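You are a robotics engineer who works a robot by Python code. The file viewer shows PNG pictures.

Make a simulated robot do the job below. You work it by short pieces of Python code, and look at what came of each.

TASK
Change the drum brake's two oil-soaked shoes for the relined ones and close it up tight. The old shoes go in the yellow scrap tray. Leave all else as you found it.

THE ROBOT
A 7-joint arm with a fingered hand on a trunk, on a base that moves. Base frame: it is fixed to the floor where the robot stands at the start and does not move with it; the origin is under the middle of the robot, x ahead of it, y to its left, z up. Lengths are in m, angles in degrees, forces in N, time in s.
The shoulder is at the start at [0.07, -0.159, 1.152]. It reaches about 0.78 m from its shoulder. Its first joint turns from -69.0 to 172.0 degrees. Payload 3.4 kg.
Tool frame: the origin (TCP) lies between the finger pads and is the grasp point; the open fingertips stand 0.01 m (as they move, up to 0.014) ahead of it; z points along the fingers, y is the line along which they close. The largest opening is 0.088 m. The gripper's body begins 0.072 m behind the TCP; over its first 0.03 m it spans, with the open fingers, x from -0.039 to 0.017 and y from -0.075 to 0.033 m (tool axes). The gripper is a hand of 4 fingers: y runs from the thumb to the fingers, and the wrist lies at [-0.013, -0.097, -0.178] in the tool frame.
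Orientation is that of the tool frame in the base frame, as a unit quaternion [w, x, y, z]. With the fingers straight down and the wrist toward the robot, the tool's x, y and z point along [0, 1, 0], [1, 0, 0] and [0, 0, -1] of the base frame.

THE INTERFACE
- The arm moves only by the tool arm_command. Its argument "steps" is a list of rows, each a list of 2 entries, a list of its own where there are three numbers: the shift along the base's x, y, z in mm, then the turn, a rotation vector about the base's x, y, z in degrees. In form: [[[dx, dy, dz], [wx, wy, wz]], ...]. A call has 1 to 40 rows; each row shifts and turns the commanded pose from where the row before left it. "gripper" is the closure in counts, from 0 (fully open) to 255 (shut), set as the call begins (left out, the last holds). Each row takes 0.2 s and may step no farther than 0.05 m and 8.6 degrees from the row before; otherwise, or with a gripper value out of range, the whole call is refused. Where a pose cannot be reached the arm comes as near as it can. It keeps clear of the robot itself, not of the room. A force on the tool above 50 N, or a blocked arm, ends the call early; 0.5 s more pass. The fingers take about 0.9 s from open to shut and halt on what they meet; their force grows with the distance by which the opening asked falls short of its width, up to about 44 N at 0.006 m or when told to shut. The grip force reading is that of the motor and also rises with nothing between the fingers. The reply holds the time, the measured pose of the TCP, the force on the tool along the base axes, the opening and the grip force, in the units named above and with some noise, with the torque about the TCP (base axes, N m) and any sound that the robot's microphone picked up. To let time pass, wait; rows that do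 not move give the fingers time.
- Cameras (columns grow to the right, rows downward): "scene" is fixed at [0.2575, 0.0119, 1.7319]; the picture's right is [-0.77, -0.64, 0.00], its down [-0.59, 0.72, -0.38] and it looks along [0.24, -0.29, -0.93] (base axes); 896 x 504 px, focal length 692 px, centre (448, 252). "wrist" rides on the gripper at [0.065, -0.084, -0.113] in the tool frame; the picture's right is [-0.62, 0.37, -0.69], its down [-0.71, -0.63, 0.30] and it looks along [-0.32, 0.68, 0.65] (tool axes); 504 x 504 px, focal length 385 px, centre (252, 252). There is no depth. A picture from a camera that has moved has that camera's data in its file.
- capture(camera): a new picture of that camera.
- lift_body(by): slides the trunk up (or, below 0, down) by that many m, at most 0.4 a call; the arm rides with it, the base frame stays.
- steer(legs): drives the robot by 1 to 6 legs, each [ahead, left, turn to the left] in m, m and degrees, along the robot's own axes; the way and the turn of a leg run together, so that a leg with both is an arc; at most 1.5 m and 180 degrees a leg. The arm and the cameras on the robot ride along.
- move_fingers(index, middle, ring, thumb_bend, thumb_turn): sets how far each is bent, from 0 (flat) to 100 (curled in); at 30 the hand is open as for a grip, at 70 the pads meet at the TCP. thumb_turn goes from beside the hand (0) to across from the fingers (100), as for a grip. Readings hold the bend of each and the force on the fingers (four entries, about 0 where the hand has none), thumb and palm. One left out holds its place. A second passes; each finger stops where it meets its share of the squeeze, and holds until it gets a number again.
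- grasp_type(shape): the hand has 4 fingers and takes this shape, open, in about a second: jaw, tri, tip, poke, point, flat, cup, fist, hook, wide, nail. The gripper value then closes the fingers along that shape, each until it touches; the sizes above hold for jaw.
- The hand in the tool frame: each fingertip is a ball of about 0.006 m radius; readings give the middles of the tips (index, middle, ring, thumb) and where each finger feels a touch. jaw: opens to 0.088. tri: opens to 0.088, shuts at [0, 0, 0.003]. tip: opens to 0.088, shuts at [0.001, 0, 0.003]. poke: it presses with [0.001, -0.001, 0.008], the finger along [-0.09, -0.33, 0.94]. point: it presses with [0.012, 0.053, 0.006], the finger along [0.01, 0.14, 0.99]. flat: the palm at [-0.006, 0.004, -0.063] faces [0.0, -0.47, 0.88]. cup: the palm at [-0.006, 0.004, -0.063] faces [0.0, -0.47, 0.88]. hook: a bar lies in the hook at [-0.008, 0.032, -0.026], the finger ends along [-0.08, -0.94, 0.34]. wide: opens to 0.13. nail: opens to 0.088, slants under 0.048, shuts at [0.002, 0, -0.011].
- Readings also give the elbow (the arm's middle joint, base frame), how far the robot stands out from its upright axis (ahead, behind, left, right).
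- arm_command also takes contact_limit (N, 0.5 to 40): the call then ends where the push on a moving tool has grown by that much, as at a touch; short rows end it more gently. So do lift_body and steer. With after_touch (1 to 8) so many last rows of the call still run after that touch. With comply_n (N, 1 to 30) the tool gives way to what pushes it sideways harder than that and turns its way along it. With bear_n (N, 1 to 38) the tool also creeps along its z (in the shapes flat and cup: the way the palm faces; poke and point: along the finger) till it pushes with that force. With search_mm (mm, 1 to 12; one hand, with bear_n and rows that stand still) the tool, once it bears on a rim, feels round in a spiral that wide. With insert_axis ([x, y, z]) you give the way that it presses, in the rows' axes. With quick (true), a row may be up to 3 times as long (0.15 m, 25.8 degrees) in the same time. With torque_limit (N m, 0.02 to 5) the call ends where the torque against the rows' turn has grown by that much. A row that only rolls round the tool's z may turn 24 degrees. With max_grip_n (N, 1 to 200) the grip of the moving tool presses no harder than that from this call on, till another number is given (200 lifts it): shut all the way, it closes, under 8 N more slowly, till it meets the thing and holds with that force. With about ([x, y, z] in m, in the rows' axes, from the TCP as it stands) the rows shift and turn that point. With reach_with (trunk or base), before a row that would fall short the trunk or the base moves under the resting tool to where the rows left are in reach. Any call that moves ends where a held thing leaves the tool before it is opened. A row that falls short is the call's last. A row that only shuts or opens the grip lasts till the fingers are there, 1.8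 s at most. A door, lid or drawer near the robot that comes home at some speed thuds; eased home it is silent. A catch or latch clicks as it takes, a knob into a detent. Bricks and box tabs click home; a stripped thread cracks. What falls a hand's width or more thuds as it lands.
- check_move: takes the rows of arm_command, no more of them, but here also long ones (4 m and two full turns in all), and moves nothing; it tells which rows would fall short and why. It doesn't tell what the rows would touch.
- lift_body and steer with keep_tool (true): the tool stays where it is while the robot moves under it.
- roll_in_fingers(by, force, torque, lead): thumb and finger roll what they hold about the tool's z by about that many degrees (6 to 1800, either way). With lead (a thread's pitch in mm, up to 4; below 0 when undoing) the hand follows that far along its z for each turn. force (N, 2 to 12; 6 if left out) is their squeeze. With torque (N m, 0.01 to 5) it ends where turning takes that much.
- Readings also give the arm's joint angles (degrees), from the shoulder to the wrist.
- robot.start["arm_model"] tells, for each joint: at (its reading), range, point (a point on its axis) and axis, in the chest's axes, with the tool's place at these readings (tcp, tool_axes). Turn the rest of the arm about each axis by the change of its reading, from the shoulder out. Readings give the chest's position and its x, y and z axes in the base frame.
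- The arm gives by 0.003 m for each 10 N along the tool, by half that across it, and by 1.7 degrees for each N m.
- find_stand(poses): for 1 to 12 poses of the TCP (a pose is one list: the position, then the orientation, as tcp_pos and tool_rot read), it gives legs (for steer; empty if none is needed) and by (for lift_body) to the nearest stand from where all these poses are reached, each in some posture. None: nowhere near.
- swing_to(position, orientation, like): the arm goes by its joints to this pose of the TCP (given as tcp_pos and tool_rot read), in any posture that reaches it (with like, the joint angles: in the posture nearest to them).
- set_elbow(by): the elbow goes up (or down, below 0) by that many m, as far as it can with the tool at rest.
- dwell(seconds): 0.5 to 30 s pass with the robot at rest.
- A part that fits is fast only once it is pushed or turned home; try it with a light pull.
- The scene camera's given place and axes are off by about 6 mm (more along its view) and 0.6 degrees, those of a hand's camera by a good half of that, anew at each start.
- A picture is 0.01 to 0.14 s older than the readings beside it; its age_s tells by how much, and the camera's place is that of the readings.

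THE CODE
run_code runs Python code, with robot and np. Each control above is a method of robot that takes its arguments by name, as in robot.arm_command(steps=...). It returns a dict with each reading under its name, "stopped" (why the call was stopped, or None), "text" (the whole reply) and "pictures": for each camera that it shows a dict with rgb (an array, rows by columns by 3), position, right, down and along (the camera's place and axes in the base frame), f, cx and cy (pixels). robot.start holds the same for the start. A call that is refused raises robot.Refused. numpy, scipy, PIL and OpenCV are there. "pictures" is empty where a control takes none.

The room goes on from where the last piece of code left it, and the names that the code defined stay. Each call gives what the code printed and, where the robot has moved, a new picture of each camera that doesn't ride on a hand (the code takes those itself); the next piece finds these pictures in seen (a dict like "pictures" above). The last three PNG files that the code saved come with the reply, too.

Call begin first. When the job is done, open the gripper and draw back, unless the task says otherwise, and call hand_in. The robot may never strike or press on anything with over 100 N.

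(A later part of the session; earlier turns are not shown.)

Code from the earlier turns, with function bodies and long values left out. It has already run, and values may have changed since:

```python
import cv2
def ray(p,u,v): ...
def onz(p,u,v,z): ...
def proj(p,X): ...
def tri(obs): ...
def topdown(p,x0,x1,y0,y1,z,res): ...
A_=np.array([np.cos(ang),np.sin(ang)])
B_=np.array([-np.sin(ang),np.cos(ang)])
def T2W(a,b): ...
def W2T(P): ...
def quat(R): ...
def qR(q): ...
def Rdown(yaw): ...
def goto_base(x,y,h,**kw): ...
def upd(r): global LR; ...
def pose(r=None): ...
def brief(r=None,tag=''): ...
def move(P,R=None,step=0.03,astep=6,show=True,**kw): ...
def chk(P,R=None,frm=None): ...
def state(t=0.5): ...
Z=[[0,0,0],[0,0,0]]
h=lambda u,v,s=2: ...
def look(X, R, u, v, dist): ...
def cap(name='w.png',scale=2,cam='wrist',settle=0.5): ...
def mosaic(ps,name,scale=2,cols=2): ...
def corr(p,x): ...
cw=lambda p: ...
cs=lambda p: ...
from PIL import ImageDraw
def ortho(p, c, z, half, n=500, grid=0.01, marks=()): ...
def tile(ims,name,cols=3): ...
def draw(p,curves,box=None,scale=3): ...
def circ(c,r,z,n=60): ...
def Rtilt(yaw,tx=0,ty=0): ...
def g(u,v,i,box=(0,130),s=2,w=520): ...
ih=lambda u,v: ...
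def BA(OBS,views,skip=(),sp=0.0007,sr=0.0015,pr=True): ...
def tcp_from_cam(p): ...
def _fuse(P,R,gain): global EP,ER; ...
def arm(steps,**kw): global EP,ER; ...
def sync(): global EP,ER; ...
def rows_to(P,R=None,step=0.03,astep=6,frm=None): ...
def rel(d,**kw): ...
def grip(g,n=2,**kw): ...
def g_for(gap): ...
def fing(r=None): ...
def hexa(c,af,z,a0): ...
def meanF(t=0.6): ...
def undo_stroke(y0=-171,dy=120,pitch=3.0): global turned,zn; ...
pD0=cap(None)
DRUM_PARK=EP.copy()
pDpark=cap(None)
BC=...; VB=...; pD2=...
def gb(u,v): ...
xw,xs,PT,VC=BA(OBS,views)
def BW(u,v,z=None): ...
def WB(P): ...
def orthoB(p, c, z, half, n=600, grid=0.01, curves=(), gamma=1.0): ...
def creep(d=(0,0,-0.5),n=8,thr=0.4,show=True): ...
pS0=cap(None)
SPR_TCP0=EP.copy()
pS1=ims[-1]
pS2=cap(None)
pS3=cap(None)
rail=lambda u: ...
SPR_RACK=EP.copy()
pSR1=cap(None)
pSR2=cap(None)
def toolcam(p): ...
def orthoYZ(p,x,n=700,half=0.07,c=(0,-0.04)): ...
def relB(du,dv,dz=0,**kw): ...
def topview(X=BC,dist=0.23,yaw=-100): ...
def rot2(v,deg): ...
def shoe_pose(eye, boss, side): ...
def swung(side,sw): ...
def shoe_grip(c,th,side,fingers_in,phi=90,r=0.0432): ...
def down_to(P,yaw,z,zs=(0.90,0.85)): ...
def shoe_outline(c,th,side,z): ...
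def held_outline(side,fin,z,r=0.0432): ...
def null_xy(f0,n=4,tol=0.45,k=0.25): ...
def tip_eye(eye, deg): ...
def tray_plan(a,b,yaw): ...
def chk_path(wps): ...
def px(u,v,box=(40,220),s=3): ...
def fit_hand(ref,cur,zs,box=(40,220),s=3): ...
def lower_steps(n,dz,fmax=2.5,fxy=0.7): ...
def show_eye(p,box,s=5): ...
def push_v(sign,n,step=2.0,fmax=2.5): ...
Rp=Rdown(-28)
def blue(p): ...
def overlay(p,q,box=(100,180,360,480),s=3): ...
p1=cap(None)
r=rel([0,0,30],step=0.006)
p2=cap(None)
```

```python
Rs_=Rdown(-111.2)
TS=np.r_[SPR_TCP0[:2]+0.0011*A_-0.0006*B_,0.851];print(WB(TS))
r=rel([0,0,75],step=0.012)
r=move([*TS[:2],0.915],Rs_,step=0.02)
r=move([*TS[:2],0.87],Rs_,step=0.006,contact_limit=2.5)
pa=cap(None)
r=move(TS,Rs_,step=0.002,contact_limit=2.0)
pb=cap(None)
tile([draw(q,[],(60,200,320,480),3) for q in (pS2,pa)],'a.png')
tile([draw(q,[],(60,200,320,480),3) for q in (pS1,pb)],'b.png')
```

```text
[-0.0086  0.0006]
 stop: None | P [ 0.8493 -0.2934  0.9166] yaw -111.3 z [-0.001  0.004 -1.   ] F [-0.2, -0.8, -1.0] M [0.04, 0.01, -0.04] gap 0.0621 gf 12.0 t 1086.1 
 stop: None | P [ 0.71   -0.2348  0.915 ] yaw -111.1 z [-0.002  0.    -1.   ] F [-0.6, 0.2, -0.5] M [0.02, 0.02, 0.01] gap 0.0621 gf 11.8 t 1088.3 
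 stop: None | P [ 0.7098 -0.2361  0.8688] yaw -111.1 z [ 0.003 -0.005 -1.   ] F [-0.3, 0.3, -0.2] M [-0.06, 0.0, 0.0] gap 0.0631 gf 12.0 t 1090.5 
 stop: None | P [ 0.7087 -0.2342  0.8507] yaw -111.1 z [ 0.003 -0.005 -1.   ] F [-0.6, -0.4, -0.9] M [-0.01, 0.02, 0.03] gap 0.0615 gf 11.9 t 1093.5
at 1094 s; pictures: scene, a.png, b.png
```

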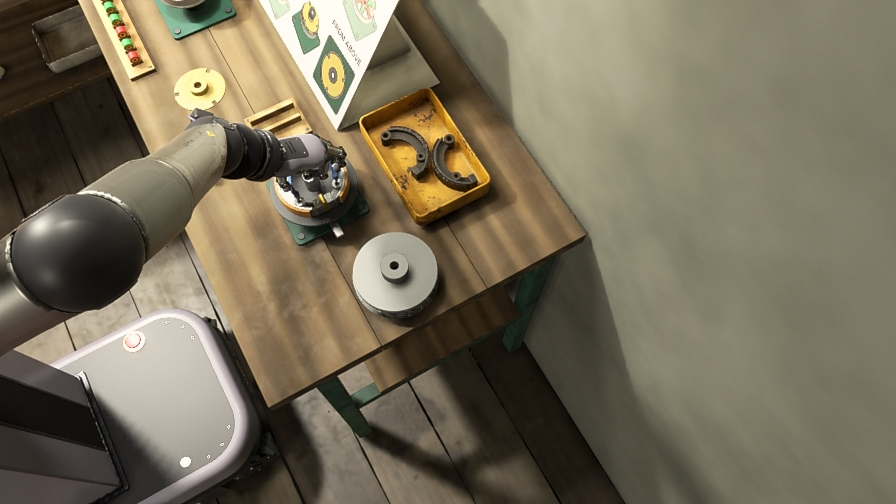

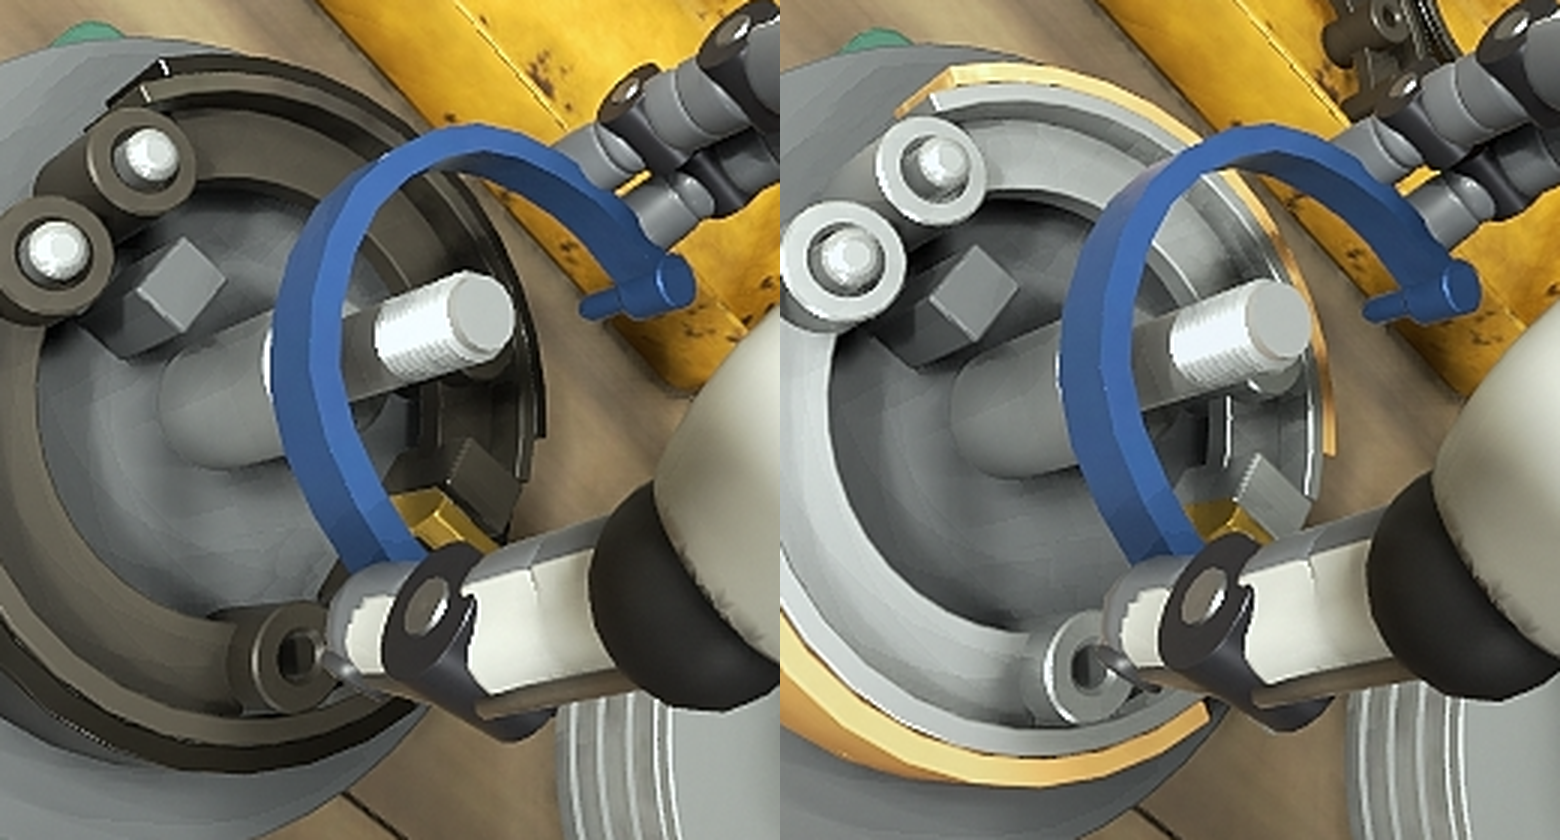

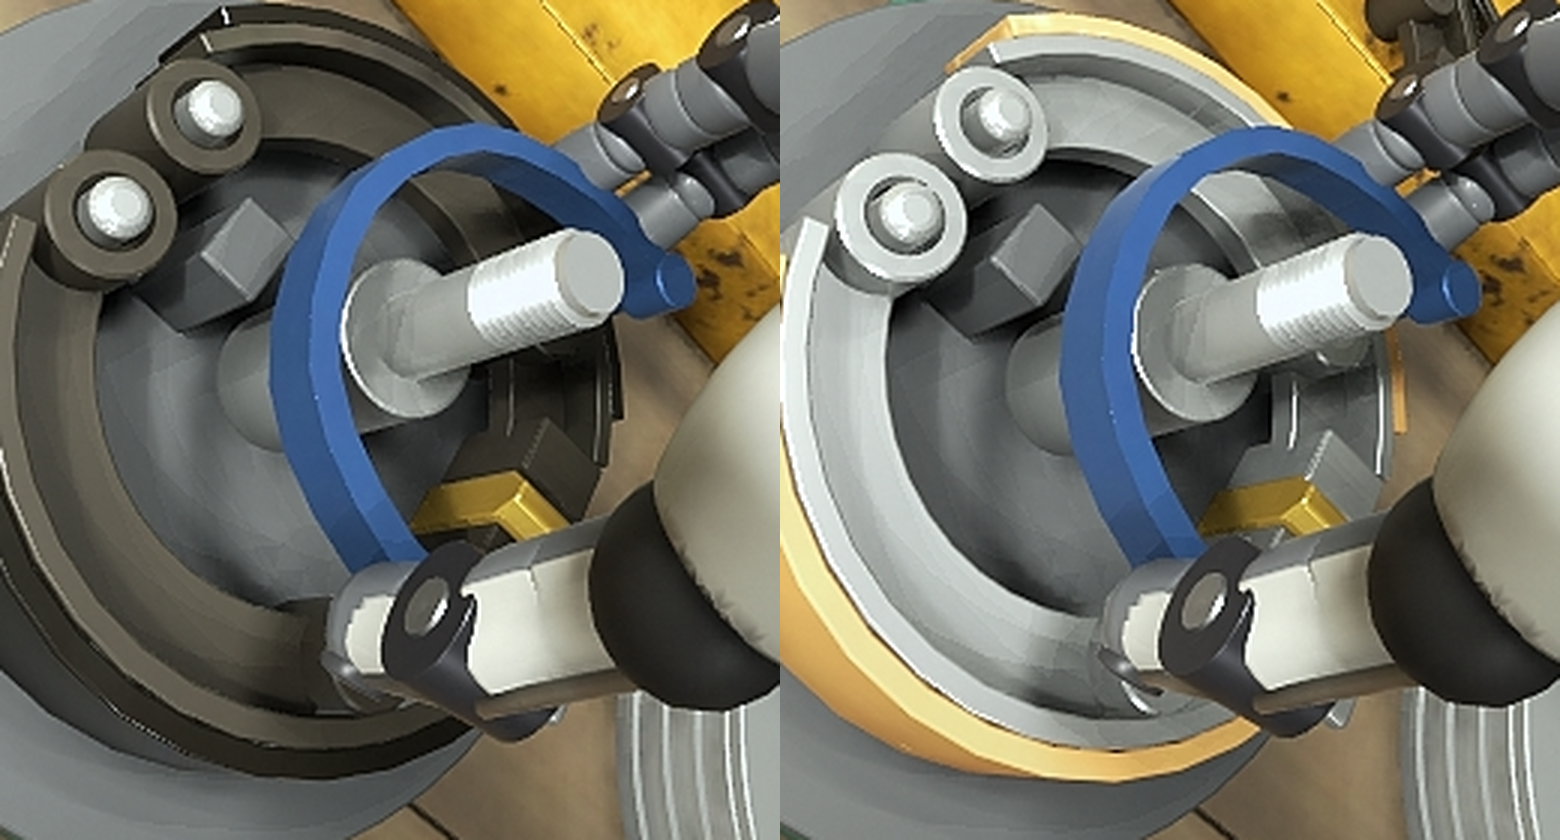

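```python
f0=meanF(1.5)
st=lower_steps(14,1.4,fmax=1.8,fxy=0.8);fing()
pb=cap(None)
tile([draw(q,[],(60,200,320,480),3) for q in (pS0,pb)],'b.png')
```

```text
0.8498 [-0.25 -0.32  0.39] [4.3, 6.0, 0.1, 0.0, 10.1, 0.1]
0.8486 [-0.3   0.23 -0.1 ] [4.4, 5.6, 0.0, 0.1, 10.1, 0.0]
0.8473 [-0.21  0.08 -0.21] [4.4, 6.0, 0.1, 0.0, 10.4, 0.1]
0.8459 [ 0.12  0.24 -0.18] [4.4, 6.3, 0.1, 0.1, 10.4, 0.0]
0.8443 [-0.35 -0.17 -0.18] [4.5, 6.0, 0.0, 0.0, 10.3, 0.0]
0.8430 [ 0.15 -0.2  -0.18] [4.9, 6.3, 0.1, 0.0, 11.0, 0.0]
0.8419 [-0.21 -0.03 -0.1 ] [4.6, 6.2, 0.0, 0.0, 10.5, 0.0]
0.8401 [-0.31 -0.3  -0.21] [4.7, 6.1, 0.0, 0.1, 10.5, 0.0]
0.8387 [ 0.42 -0.08  0.07] [4.3, 5.7, 0.1, 0.0, 10.2, 0.0]
0.8372 [-0.18  0.11 -0.12] [4.4, 5.8, 0.0, 0.0, 10.3, 0.1]
0.8359 [-0.2   0.12  0.06] [4.0, 6.2, 0.1, 0.0, 10.1, 0.0]
0.8342 [ 0.05 -0.24 -0.02] [4.0, 6.2, 0.0, 0.1, 10.2, 0.0]
0.8330 [0.19 0.12 0.52] [4.1, 6.3, 0.1, 0.1, 10.2, 0.1]
0.8319 [ 0.04 -0.92  2.97] [4.4, 6.4, 0.0, 0.0, 10.0, 0.0]
   null [-0.08 -0.63  3.03]
   null [-0.21 -0.17  2.89]
   gap 0.0632 gf 12.0 ff [4.6, 6.4, 0.0, 0.1, 10.5, 0.0] tips [[0.006, 0.0368, 0.004], [-0.0072, 0.0376, 0.0036], [-0.0213, -0.0045, -0.0544], [0.0008, -0.0358, 0.0027]] touch [[0.0059, 0.0329, 0.0038], [-0.0064, 0.034, 0.0041], None, [-0.0002, -0.0327, 0.0039]]
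at 1117 s; pictures: scene, b.png
```

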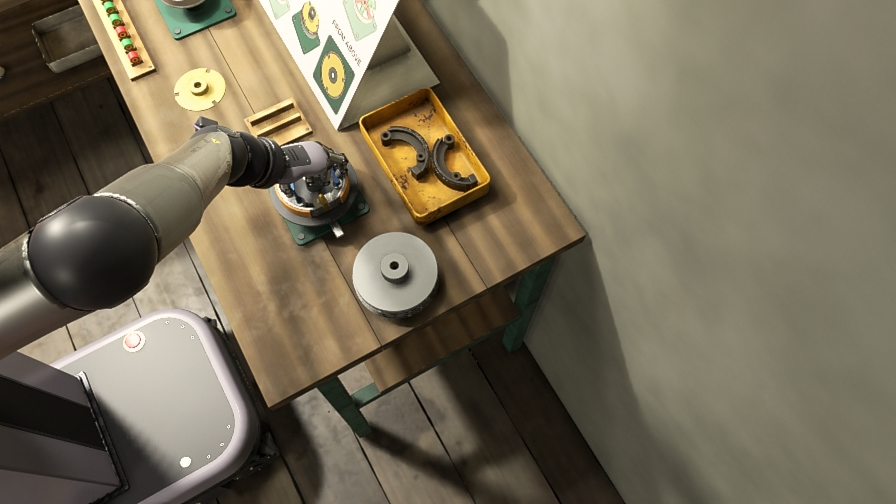

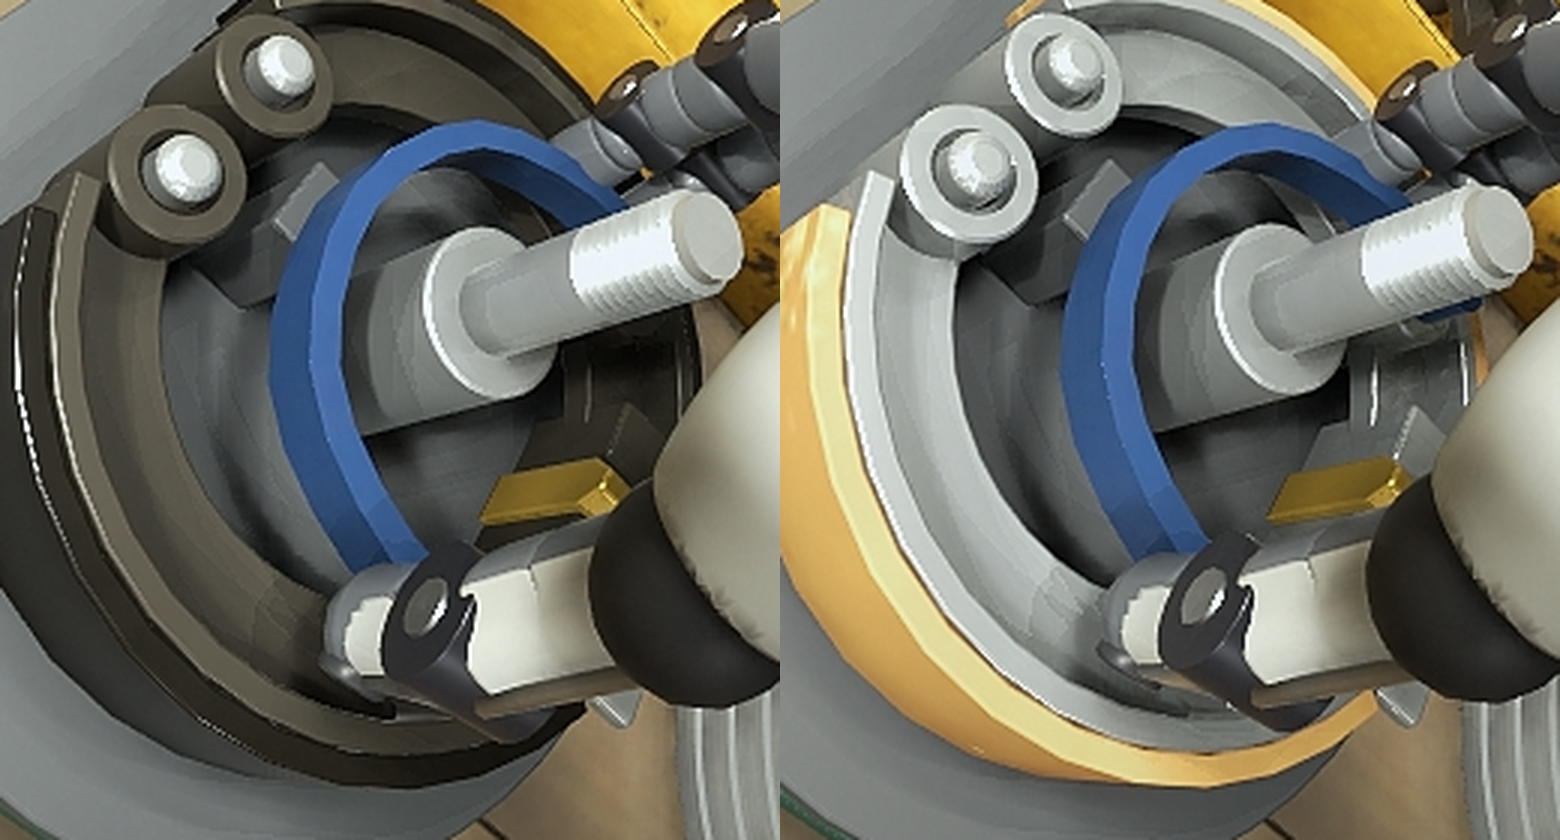

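```python
r=arm([[[0,0,0.7],[0,0,0]]])
r=grip(g_for(0.072));fing()
r=rel([0,0,14],step=0.002,contact_limit=2.5)
r=rel([0,0,80],step=0.012)
VN=[]
for R,dist in ((Rdown(-150),0.27),(Rdown(-100),0.27),(Rdown(-45),0.27),(Rtilt(-100,30,8),0.24)):
    r=move(look(BC,R,130,250,dist),R,show=False)
    if r['stopped']: brief()
    VN.append(cap(None))
tile([draw(p,[],(0,120,260,380),3) for p in VN],'a.png',2)
```

```text
gap 0.0738 gf 0.1 ff [0.0, 3.1, 0.0, 0.0, 2.0, 0.1] tips [[0.0076, 0.0412, 0.004], [-0.0063, 0.041, 0.004], [-0.0213, -0.0045, -0.0544], [0.0002, -0.0406, 0.004]] touch [None, [-0.0118, 0.0429, 0.0087], None, [0.0041, -0.046, 0.0087]]
 stop: None | P [ 0.7099 -0.2359  0.8467] yaw -111.1 z [ 0.003 -0.005 -1.   ] F [0.0, -0.2, -0.7] M [-0.02, 0.02, -0.03] gap 0.0731 gf 0.1 t 1121.0 
 stop: None | P [ 0.7106 -0.2342  0.9266] yaw -111.1 z [ 0.003 -0.005 -1.   ] F [0.1, -0.2, -0.1] M [0.0, -0.01, -0.01] gap 0.0731 gf 0.0 t 1122.8
at 1134 s; pictures: scene, a.png
```

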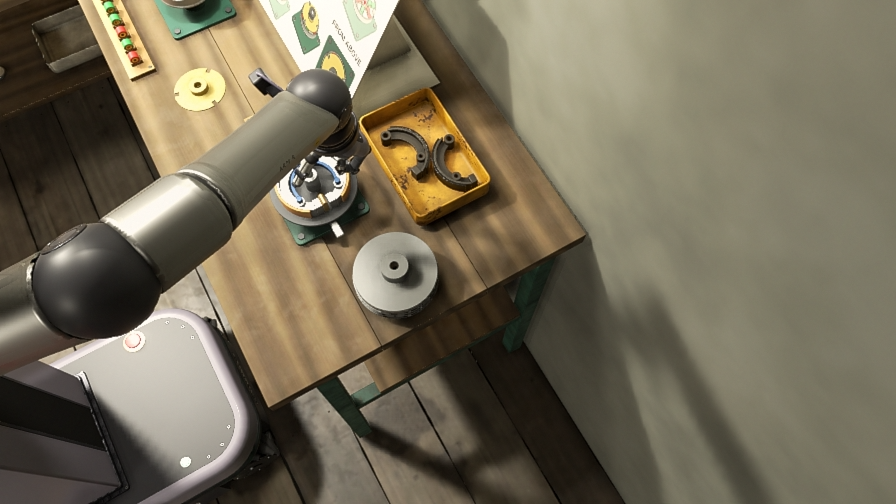

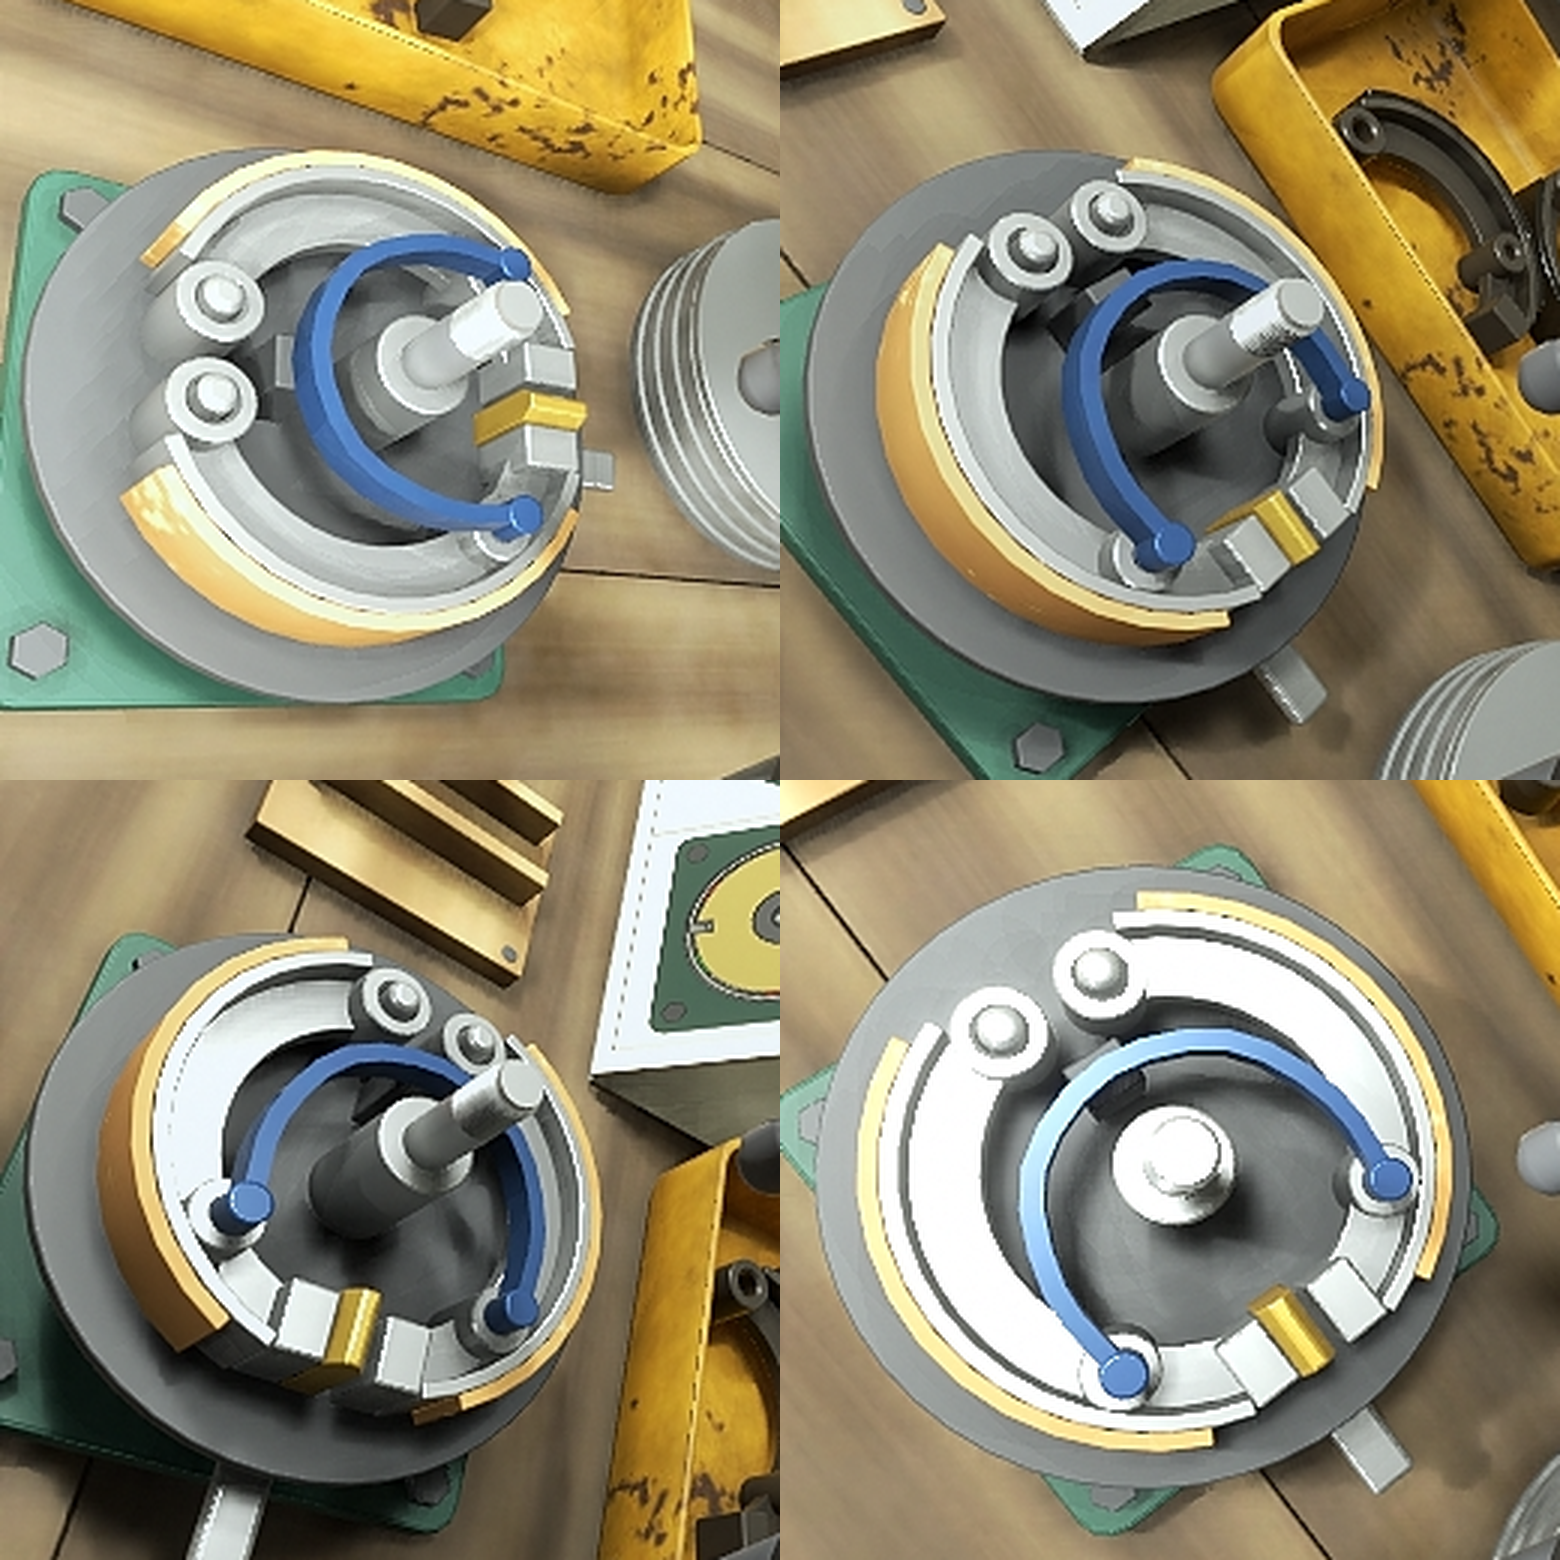

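```python
new2=dict(
 spindle=[(516,307),(1299,306),(516,1087),(1188,1148)],
 pinF=[(221,395),(1039,246),(400,998),(998,1027)],
 pinR=[(226,297),(1113,210),(477,1042),(1100,968)],
 pegF=[(524,515),(1174,543),(252,1199),(1125,1372)],
 pegR=[(516,264),(1351,393),(518,1306),(1389,1177)])
Q={}
for n,l in new2.items():
    Q[n],e=tri([(cw(VN[i]),*h(*gb(*uv)[1])) for i,uv in enumerate(l)]);print(n,Q[n],Q[n]-PT[n],np.abs(e).max())
tile([orthoB(cw(q),[0,0],0.822,0.06,720,gamma=gm) for q,gm in ((VB[3],0.7),(VN[3],1.5))],'a.png')
```

```text
spindle [ 0.7173 -0.238   0.8675] [-0.0003  0.0004 -0.0026] 2.3
pinF [ 0.7574 -0.2414  0.8238] [-0.0001  0.0009 -0.0017] 1.7
pinR [ 0.7498 -0.2612  0.8229] [-0.0002  0.0007 -0.0022] 2.1
pegF [ 0.7042 -0.2005  0.8305] [-0.0008 -0.0001 -0.0012] 2.1
pegR [ 0.6828 -0.2578  0.8301] [-0.0002 -0.0006 -0.0017] 2.8
at 1134 s; pictures: a.png
```

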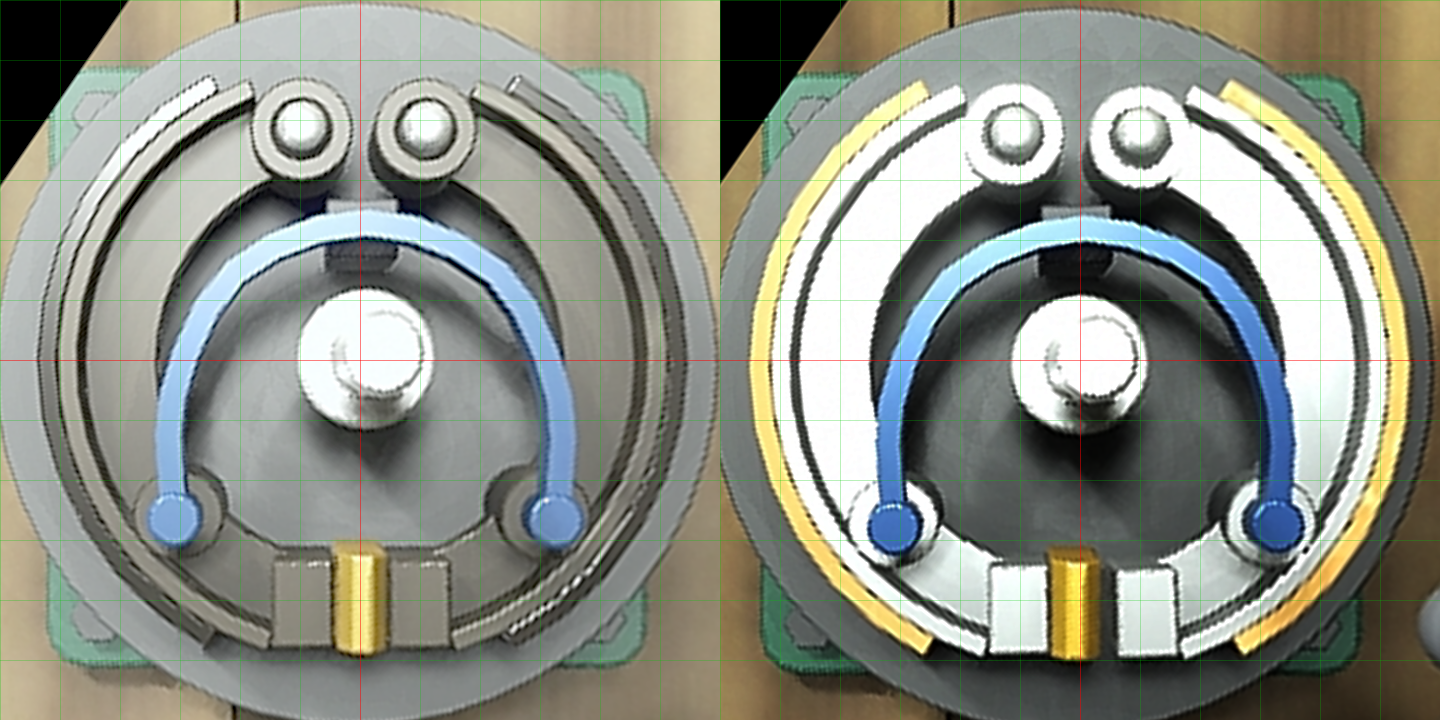

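```python
r=move(BW(-0.02,0.02,0.93),Rdown(-90))
r=upd(robot.lift_body(by=-0.06,keep_tool=True));sync()
r=upd(robot.grasp_type(shape='jaw'));r=grip(235,max_grip_n=200)
r=move(BW(-0.019,-0.072,0.91),Rp,step=0.02)
r=move(BW(-0.019,-0.072,0.8175),Rp,step=0.006,contact_limit=2.5);fing()
f0=meanF(1)
if not r['stopped']:
    r=relB(0,6,step=0.001,contact_limit=2.5)
    push_v(+1,9,0.8,fmax=2.2)
p=cap(None)
tile([draw(cw(q),[],(0,150,400,504),3) for q in (p,)],'a.png',3)
```

```text
stop: None | P [ 0.7058 -0.2125  0.9295] yaw -90.2 z [-0.002 -0.002 -1.   ] F [-0.6, 0.0, -0.8] M [-0.01, 0.02, 0.01] gap 0.0731 gf 0.1 t 1136.1 
 stop: None | P [ 0.6725 -0.2986  0.9098] yaw -27.6 z [ 0.004  0.009 -1.   ] F [-0.5, -0.3, 0.6] M [0.0, 0.01, -0.02] gap 0.0058 gf 0.0 t 1143.9 
 stop: None | P [ 0.6749 -0.2981  0.8169] yaw -27.8 z [ 0.002  0.004 -1.   ] F [-0.3, -0.4, -0.1] M [0.02, 0.0, 0.0] gap 0.0058 gf 0.1 t 1148.0 
   gap 0.0058 gf 0.1 ff [0.0, 0.0, 0.0, 0.1, 0.0, 0.0] tips [[0.0053, 0.0094, 0.0029], [-0.0094, 0.0082, 0.0023], [-0.023, 0.009, 0.0001], [0.0003, -0.0104, 0.0033]] touch None
 stop: None | P [ 0.6771 -0.2924  0.8174] yaw -27.8 z [ 0.001  0.003 -1.   ] F [0.2, 0.2, 0.2] M [0.04, 0.01, -0.03] gap 0.0058 gf 0.0 t 1150.5 
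[-0.0186 -0.0646] [-0.11  0.26 -0.04] [0.3, 0.0, 0.0, 0.0, 0.0, 0.1] [[0.0122, 0.016, -0.0066]]
[-0.0184 -0.064 ] [ 0.1  -0.22  0.01] [0.0, 0.0, 0.0, 0.1, 0.0, 0.0] []
[-0.0183 -0.0629] [-0.34 -0.15 -0.27] [0.2, 0.0, 0.0, 0.0, 0.1, 0.0] []
[-0.0181 -0.0625] [ 0.39 -0.71  0.11] [0.9, 0.1, 0.0, 0.1, 0.0, 0.0] [[0.0105, 0.0168, -0.0066]]
[-0.0179 -0.062 ] [-0.34 -0.52 -0.14] [1.1, 0.0, 0.1, 0.0, 0.0, 0.0] [[0.0113, 0.0159, -0.0075]]
[-0.0181 -0.0615] [-0.61 -1.42  0.32] [1.1, 0.0, 0.1, 0.1, 0.1, 0.0] [[0.0102, 0.0183, -0.0059]]
[-0.0181 -0.0606] [-0.16 -0.87  0.58] [0.7, 0.0, 0.0, 0.1, 0.0, 0.0] [[0.0091, 0.0158, 0.0048]]
[-0.018 -0.06 ] [-1.11 -3.13  0.24] [3.0, 0.0, 0.0, 0.1, 0.1, 0.1] [[0.0093, 0.0155, 0.0046]]
at 1162 s; pictures: scene, a.png
```

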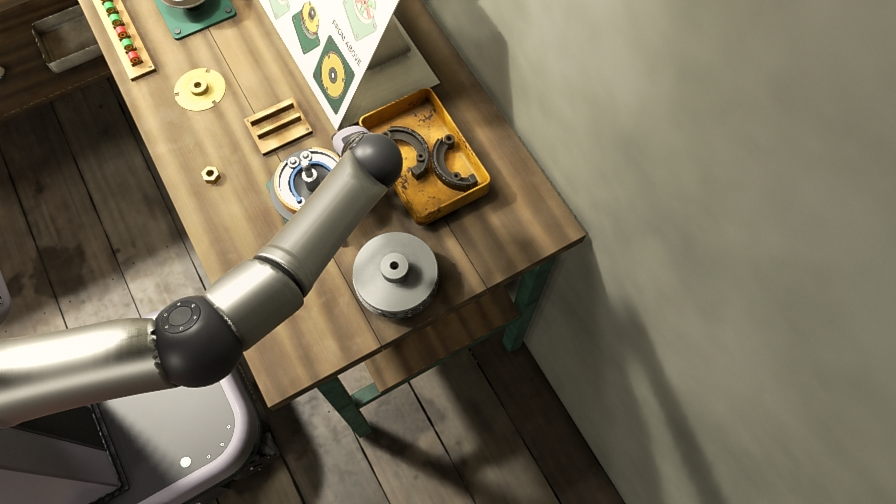

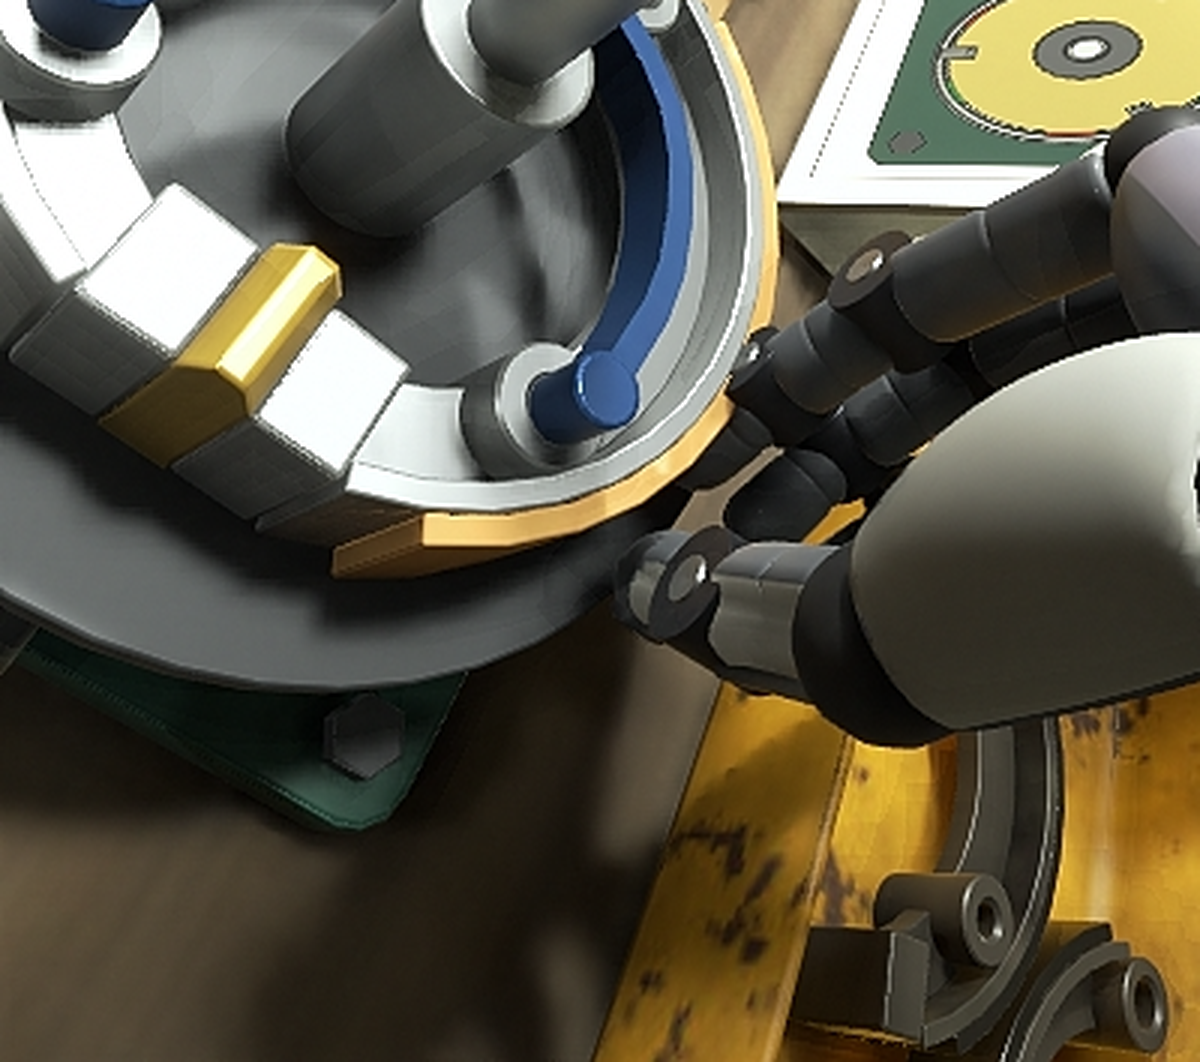

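```python
r=relB(0,-8,step=0.002)
r=rel([0,0,90],step=0.015)
r=move([0.58,-0.21,0.92],Rdown(-111))
r=upd(robot.grasp_type(shape='tri'));r=grip(g_for(0.060))
r=move([*DRUM_PARK[:2],0.89],Rdown(-111))
r=move([*DRUM_PARK[:2],0.8515],Rdown(-111),step=0.008,contact_limit=2.5)
p1=cap(None)
r=move([*DRUM_PARK[:2],0.812],Rdown(-111),step=0.003,contact_limit=2.5);fing()
p2=cap(None)
tile([draw(q,[],(120,220,340,420),3) for q in (pD2,p1,pDpark,p2)],'a.png',2)
```

```text
stop: None | P [ 0.6765 -0.2941  0.8166] yaw -27.7 z [ 0.  0. -1.] F [0.0, 0.3, 0.3] M [-0.01, 0.0, -0.02] gap 0.0072 gf 0.0 t 1163.2 
 stop: None | P [ 0.677  -0.2942  0.9068] yaw -27.7 z [ 0.  0. -1.] F [-0.6, 0.4, 0.1] M [0.05, 0.01, 0.01] gap 0.0072 gf 0.0 t 1164.9 
 stop: None | P [ 0.5804 -0.2096  0.9192] yaw -111.1 z [-0.001  0.004 -1.   ] F [0.0, -0.3, 0.0] M [-0.03, 0.0, 0.03] gap 0.0072 gf 0.0 t 1169.2 
 stop: None | P [ 0.5369 -0.2138  0.8897] yaw -111.0 z [ 0.001  0.004 -1.   ] F [0.4, -0.2, -0.5] M [0.0, -0.03, -0.04] gap 0.0625 gf 0.1 t 1172.9 
 stop: None | P [ 0.5367 -0.2126  0.8519] yaw -111.0 z [ 0.006  0.001 -1.   ] F [1.0, -0.3, 0.0] M [0.0, -0.01, 0.02] gap 0.0625 gf 0.0 t 1175.0 
 stop: None | P [ 0.5372 -0.2127  0.8116] yaw -111.0 z [-0.003 -0.006 -1.   ] F [-0.8, -0.3, -0.4] M [-0.02, -0.02, 0.01] gap 0.0625 gf 0.0 t 1178.8 
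   gap 0.0625 gf 0.0 ff [0.0, 0.1, 0.0, 0.1, 0.0, 0.0] tips [[0.0074, 0.0356, 0.0041], [-0.0065, 0.0361, 0.0043], [-0.0217, -0.0062, -0.0462], [-0.0001, -0.0368, 0.0024]] touch None
at 1179 s; pictures: scene, a.png
```

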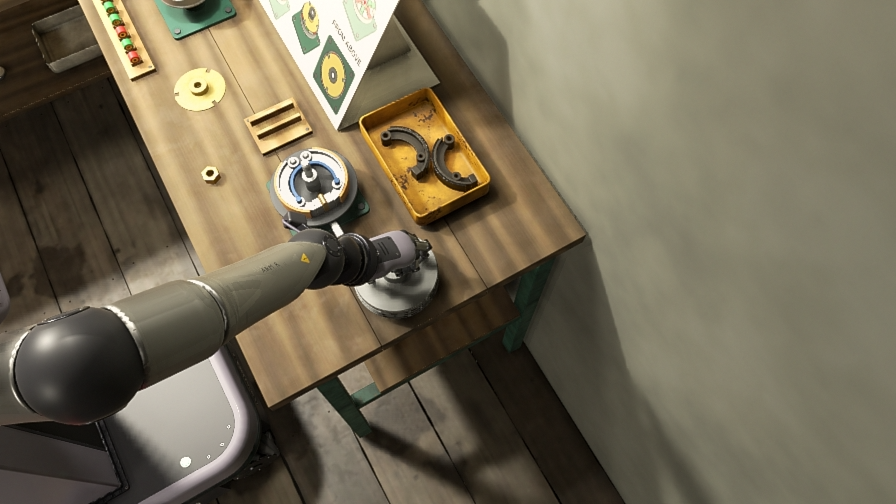

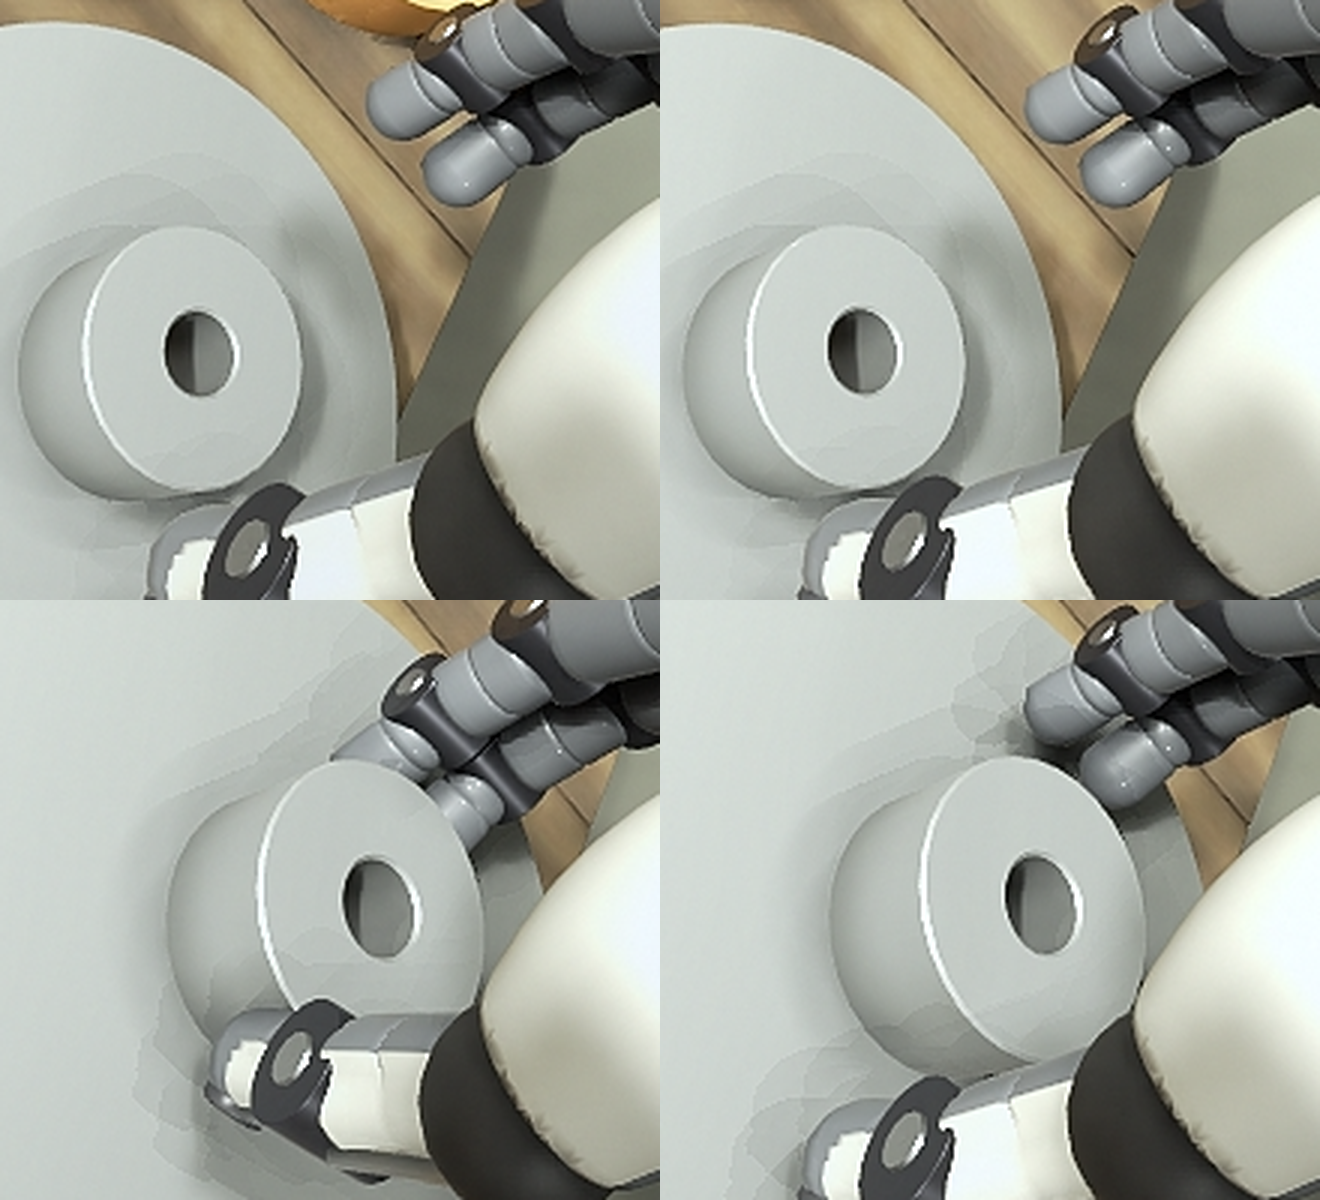

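```python
f0=meanF(1)
r=grip(255,n=4,max_grip_n=25);r=state(1.5);fing();print(meanF()-f0)
pD3=cap(None)
r=rel([0,0,10],step=0.0015);r=rel([0,0,135],step=0.012);fing();print(meanF()-f0)
SPC=np.array([0.7180,-0.2381])
r=move([*SPC,0.957],Rdown(-111),step=0.015)
p1=cap(None)
tile([draw(q,[],(0,130,380,504),2) for q in (pD0,pD3,p1)],'a.png',3)
```

```text
gap 0.0287 gf 18.0 ff [9.4, 6.9, 0.0, 0.1, 16.9, 0.1] tips [[0.0089, 0.0198, 0.0039], [-0.0077, 0.0203, 0.0027], [-0.0212, -0.0038, -0.054], [-0.0005, -0.0257, 0.0031]] touch [[0.007, 0.0177, 0.004], [-0.0066, 0.0161, 0.003], None, [0.0001, -0.0211, 0.0031]]
[ 0.2   0.09 -0.07]
 stop: None | P [ 0.536  -0.2124  0.8227] yaw -111.0 z [-0.003 -0.006 -1.   ] F [-0.4, -0.3, -4.1] M [0.01, 0.0, 0.03] gap 0.0257 gf 24.9 t 1188.2 
 stop: None | P [ 0.5367 -0.2126  0.958 ] yaw -111.0 z [-0.003 -0.006 -1.   ] F [0.5, -0.6, -3.2] M [0.02, 0.01, -0.03] gap 0.0245 gf 25.5 t 1191.1 
   gap 0.0245 gf 25.5 ff [14.3, 13.3, 0.0, 0.0, 25.1, 0.0] tips [[0.0063, 0.0202, 0.0036], [-0.008, 0.02, 0.0034], [-0.0215, -0.0036, -0.057], [-0.0007, -0.0238, 0.0024]] touch [[0.0058, 0.0169, 0.0041], [-0.0056, 0.0184, 0.0027], None, [-0.0011, -0.0208, 0.0029]]
[ 0.24 -0.11 -3.6 ]
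 stop: None | P [ 0.7188 -0.2376  0.9582] yaw -111.0 z [ 0.002  0.002 -1.   ] F [0.6, 0.7, -4.0] M [-0.03, 0.03, -0.01] gap 0.0258 gf 25.0 t 1194.8
at 1195 s; pictures: scene
```

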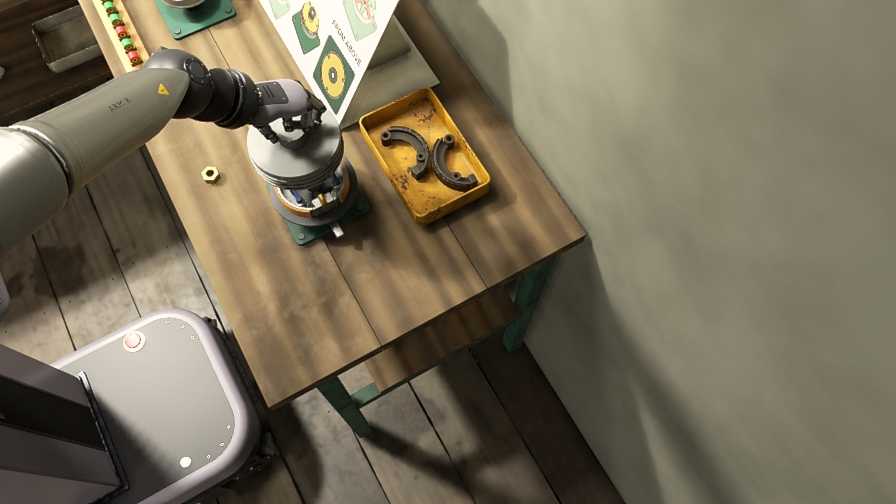

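```python
r=move([*SPC,0.905],Rdown(-111),step=0.004,contact_limit=2.5)
p1=cap(None)
P,R=tcp_from_cam(p1)
P3,R3=tcp_from_cam(pD3)
def drum_curves(P,R):
    out=[]
    for rr,z in ((0.0193,-0.0065),(0.0065,-0.0065),(0.060,0.0135)):
        c=circ([0,-0.0015],rr,z);out.append(P+c@R.T)
    return out
tile([draw(cw(pD3),drum_curves(P3,R3),(0,130,380,504),2),draw(cw(p1),drum_curves(P,R)+[circ(SPC,0.067,0.802)],(0,130,380,504),2)],'a.png',3)
```

```text
stop: None | P [ 0.7182 -0.2385  0.9045] yaw -111.0 z [ 0.002  0.002 -1.   ] F [-0.4, 0.2, -4.0] M [-0.04, 0.0, 0.03] gap 0.0257 gf 24.7 t 1198.5
at 1199 s; pictures: scene, a.png
```

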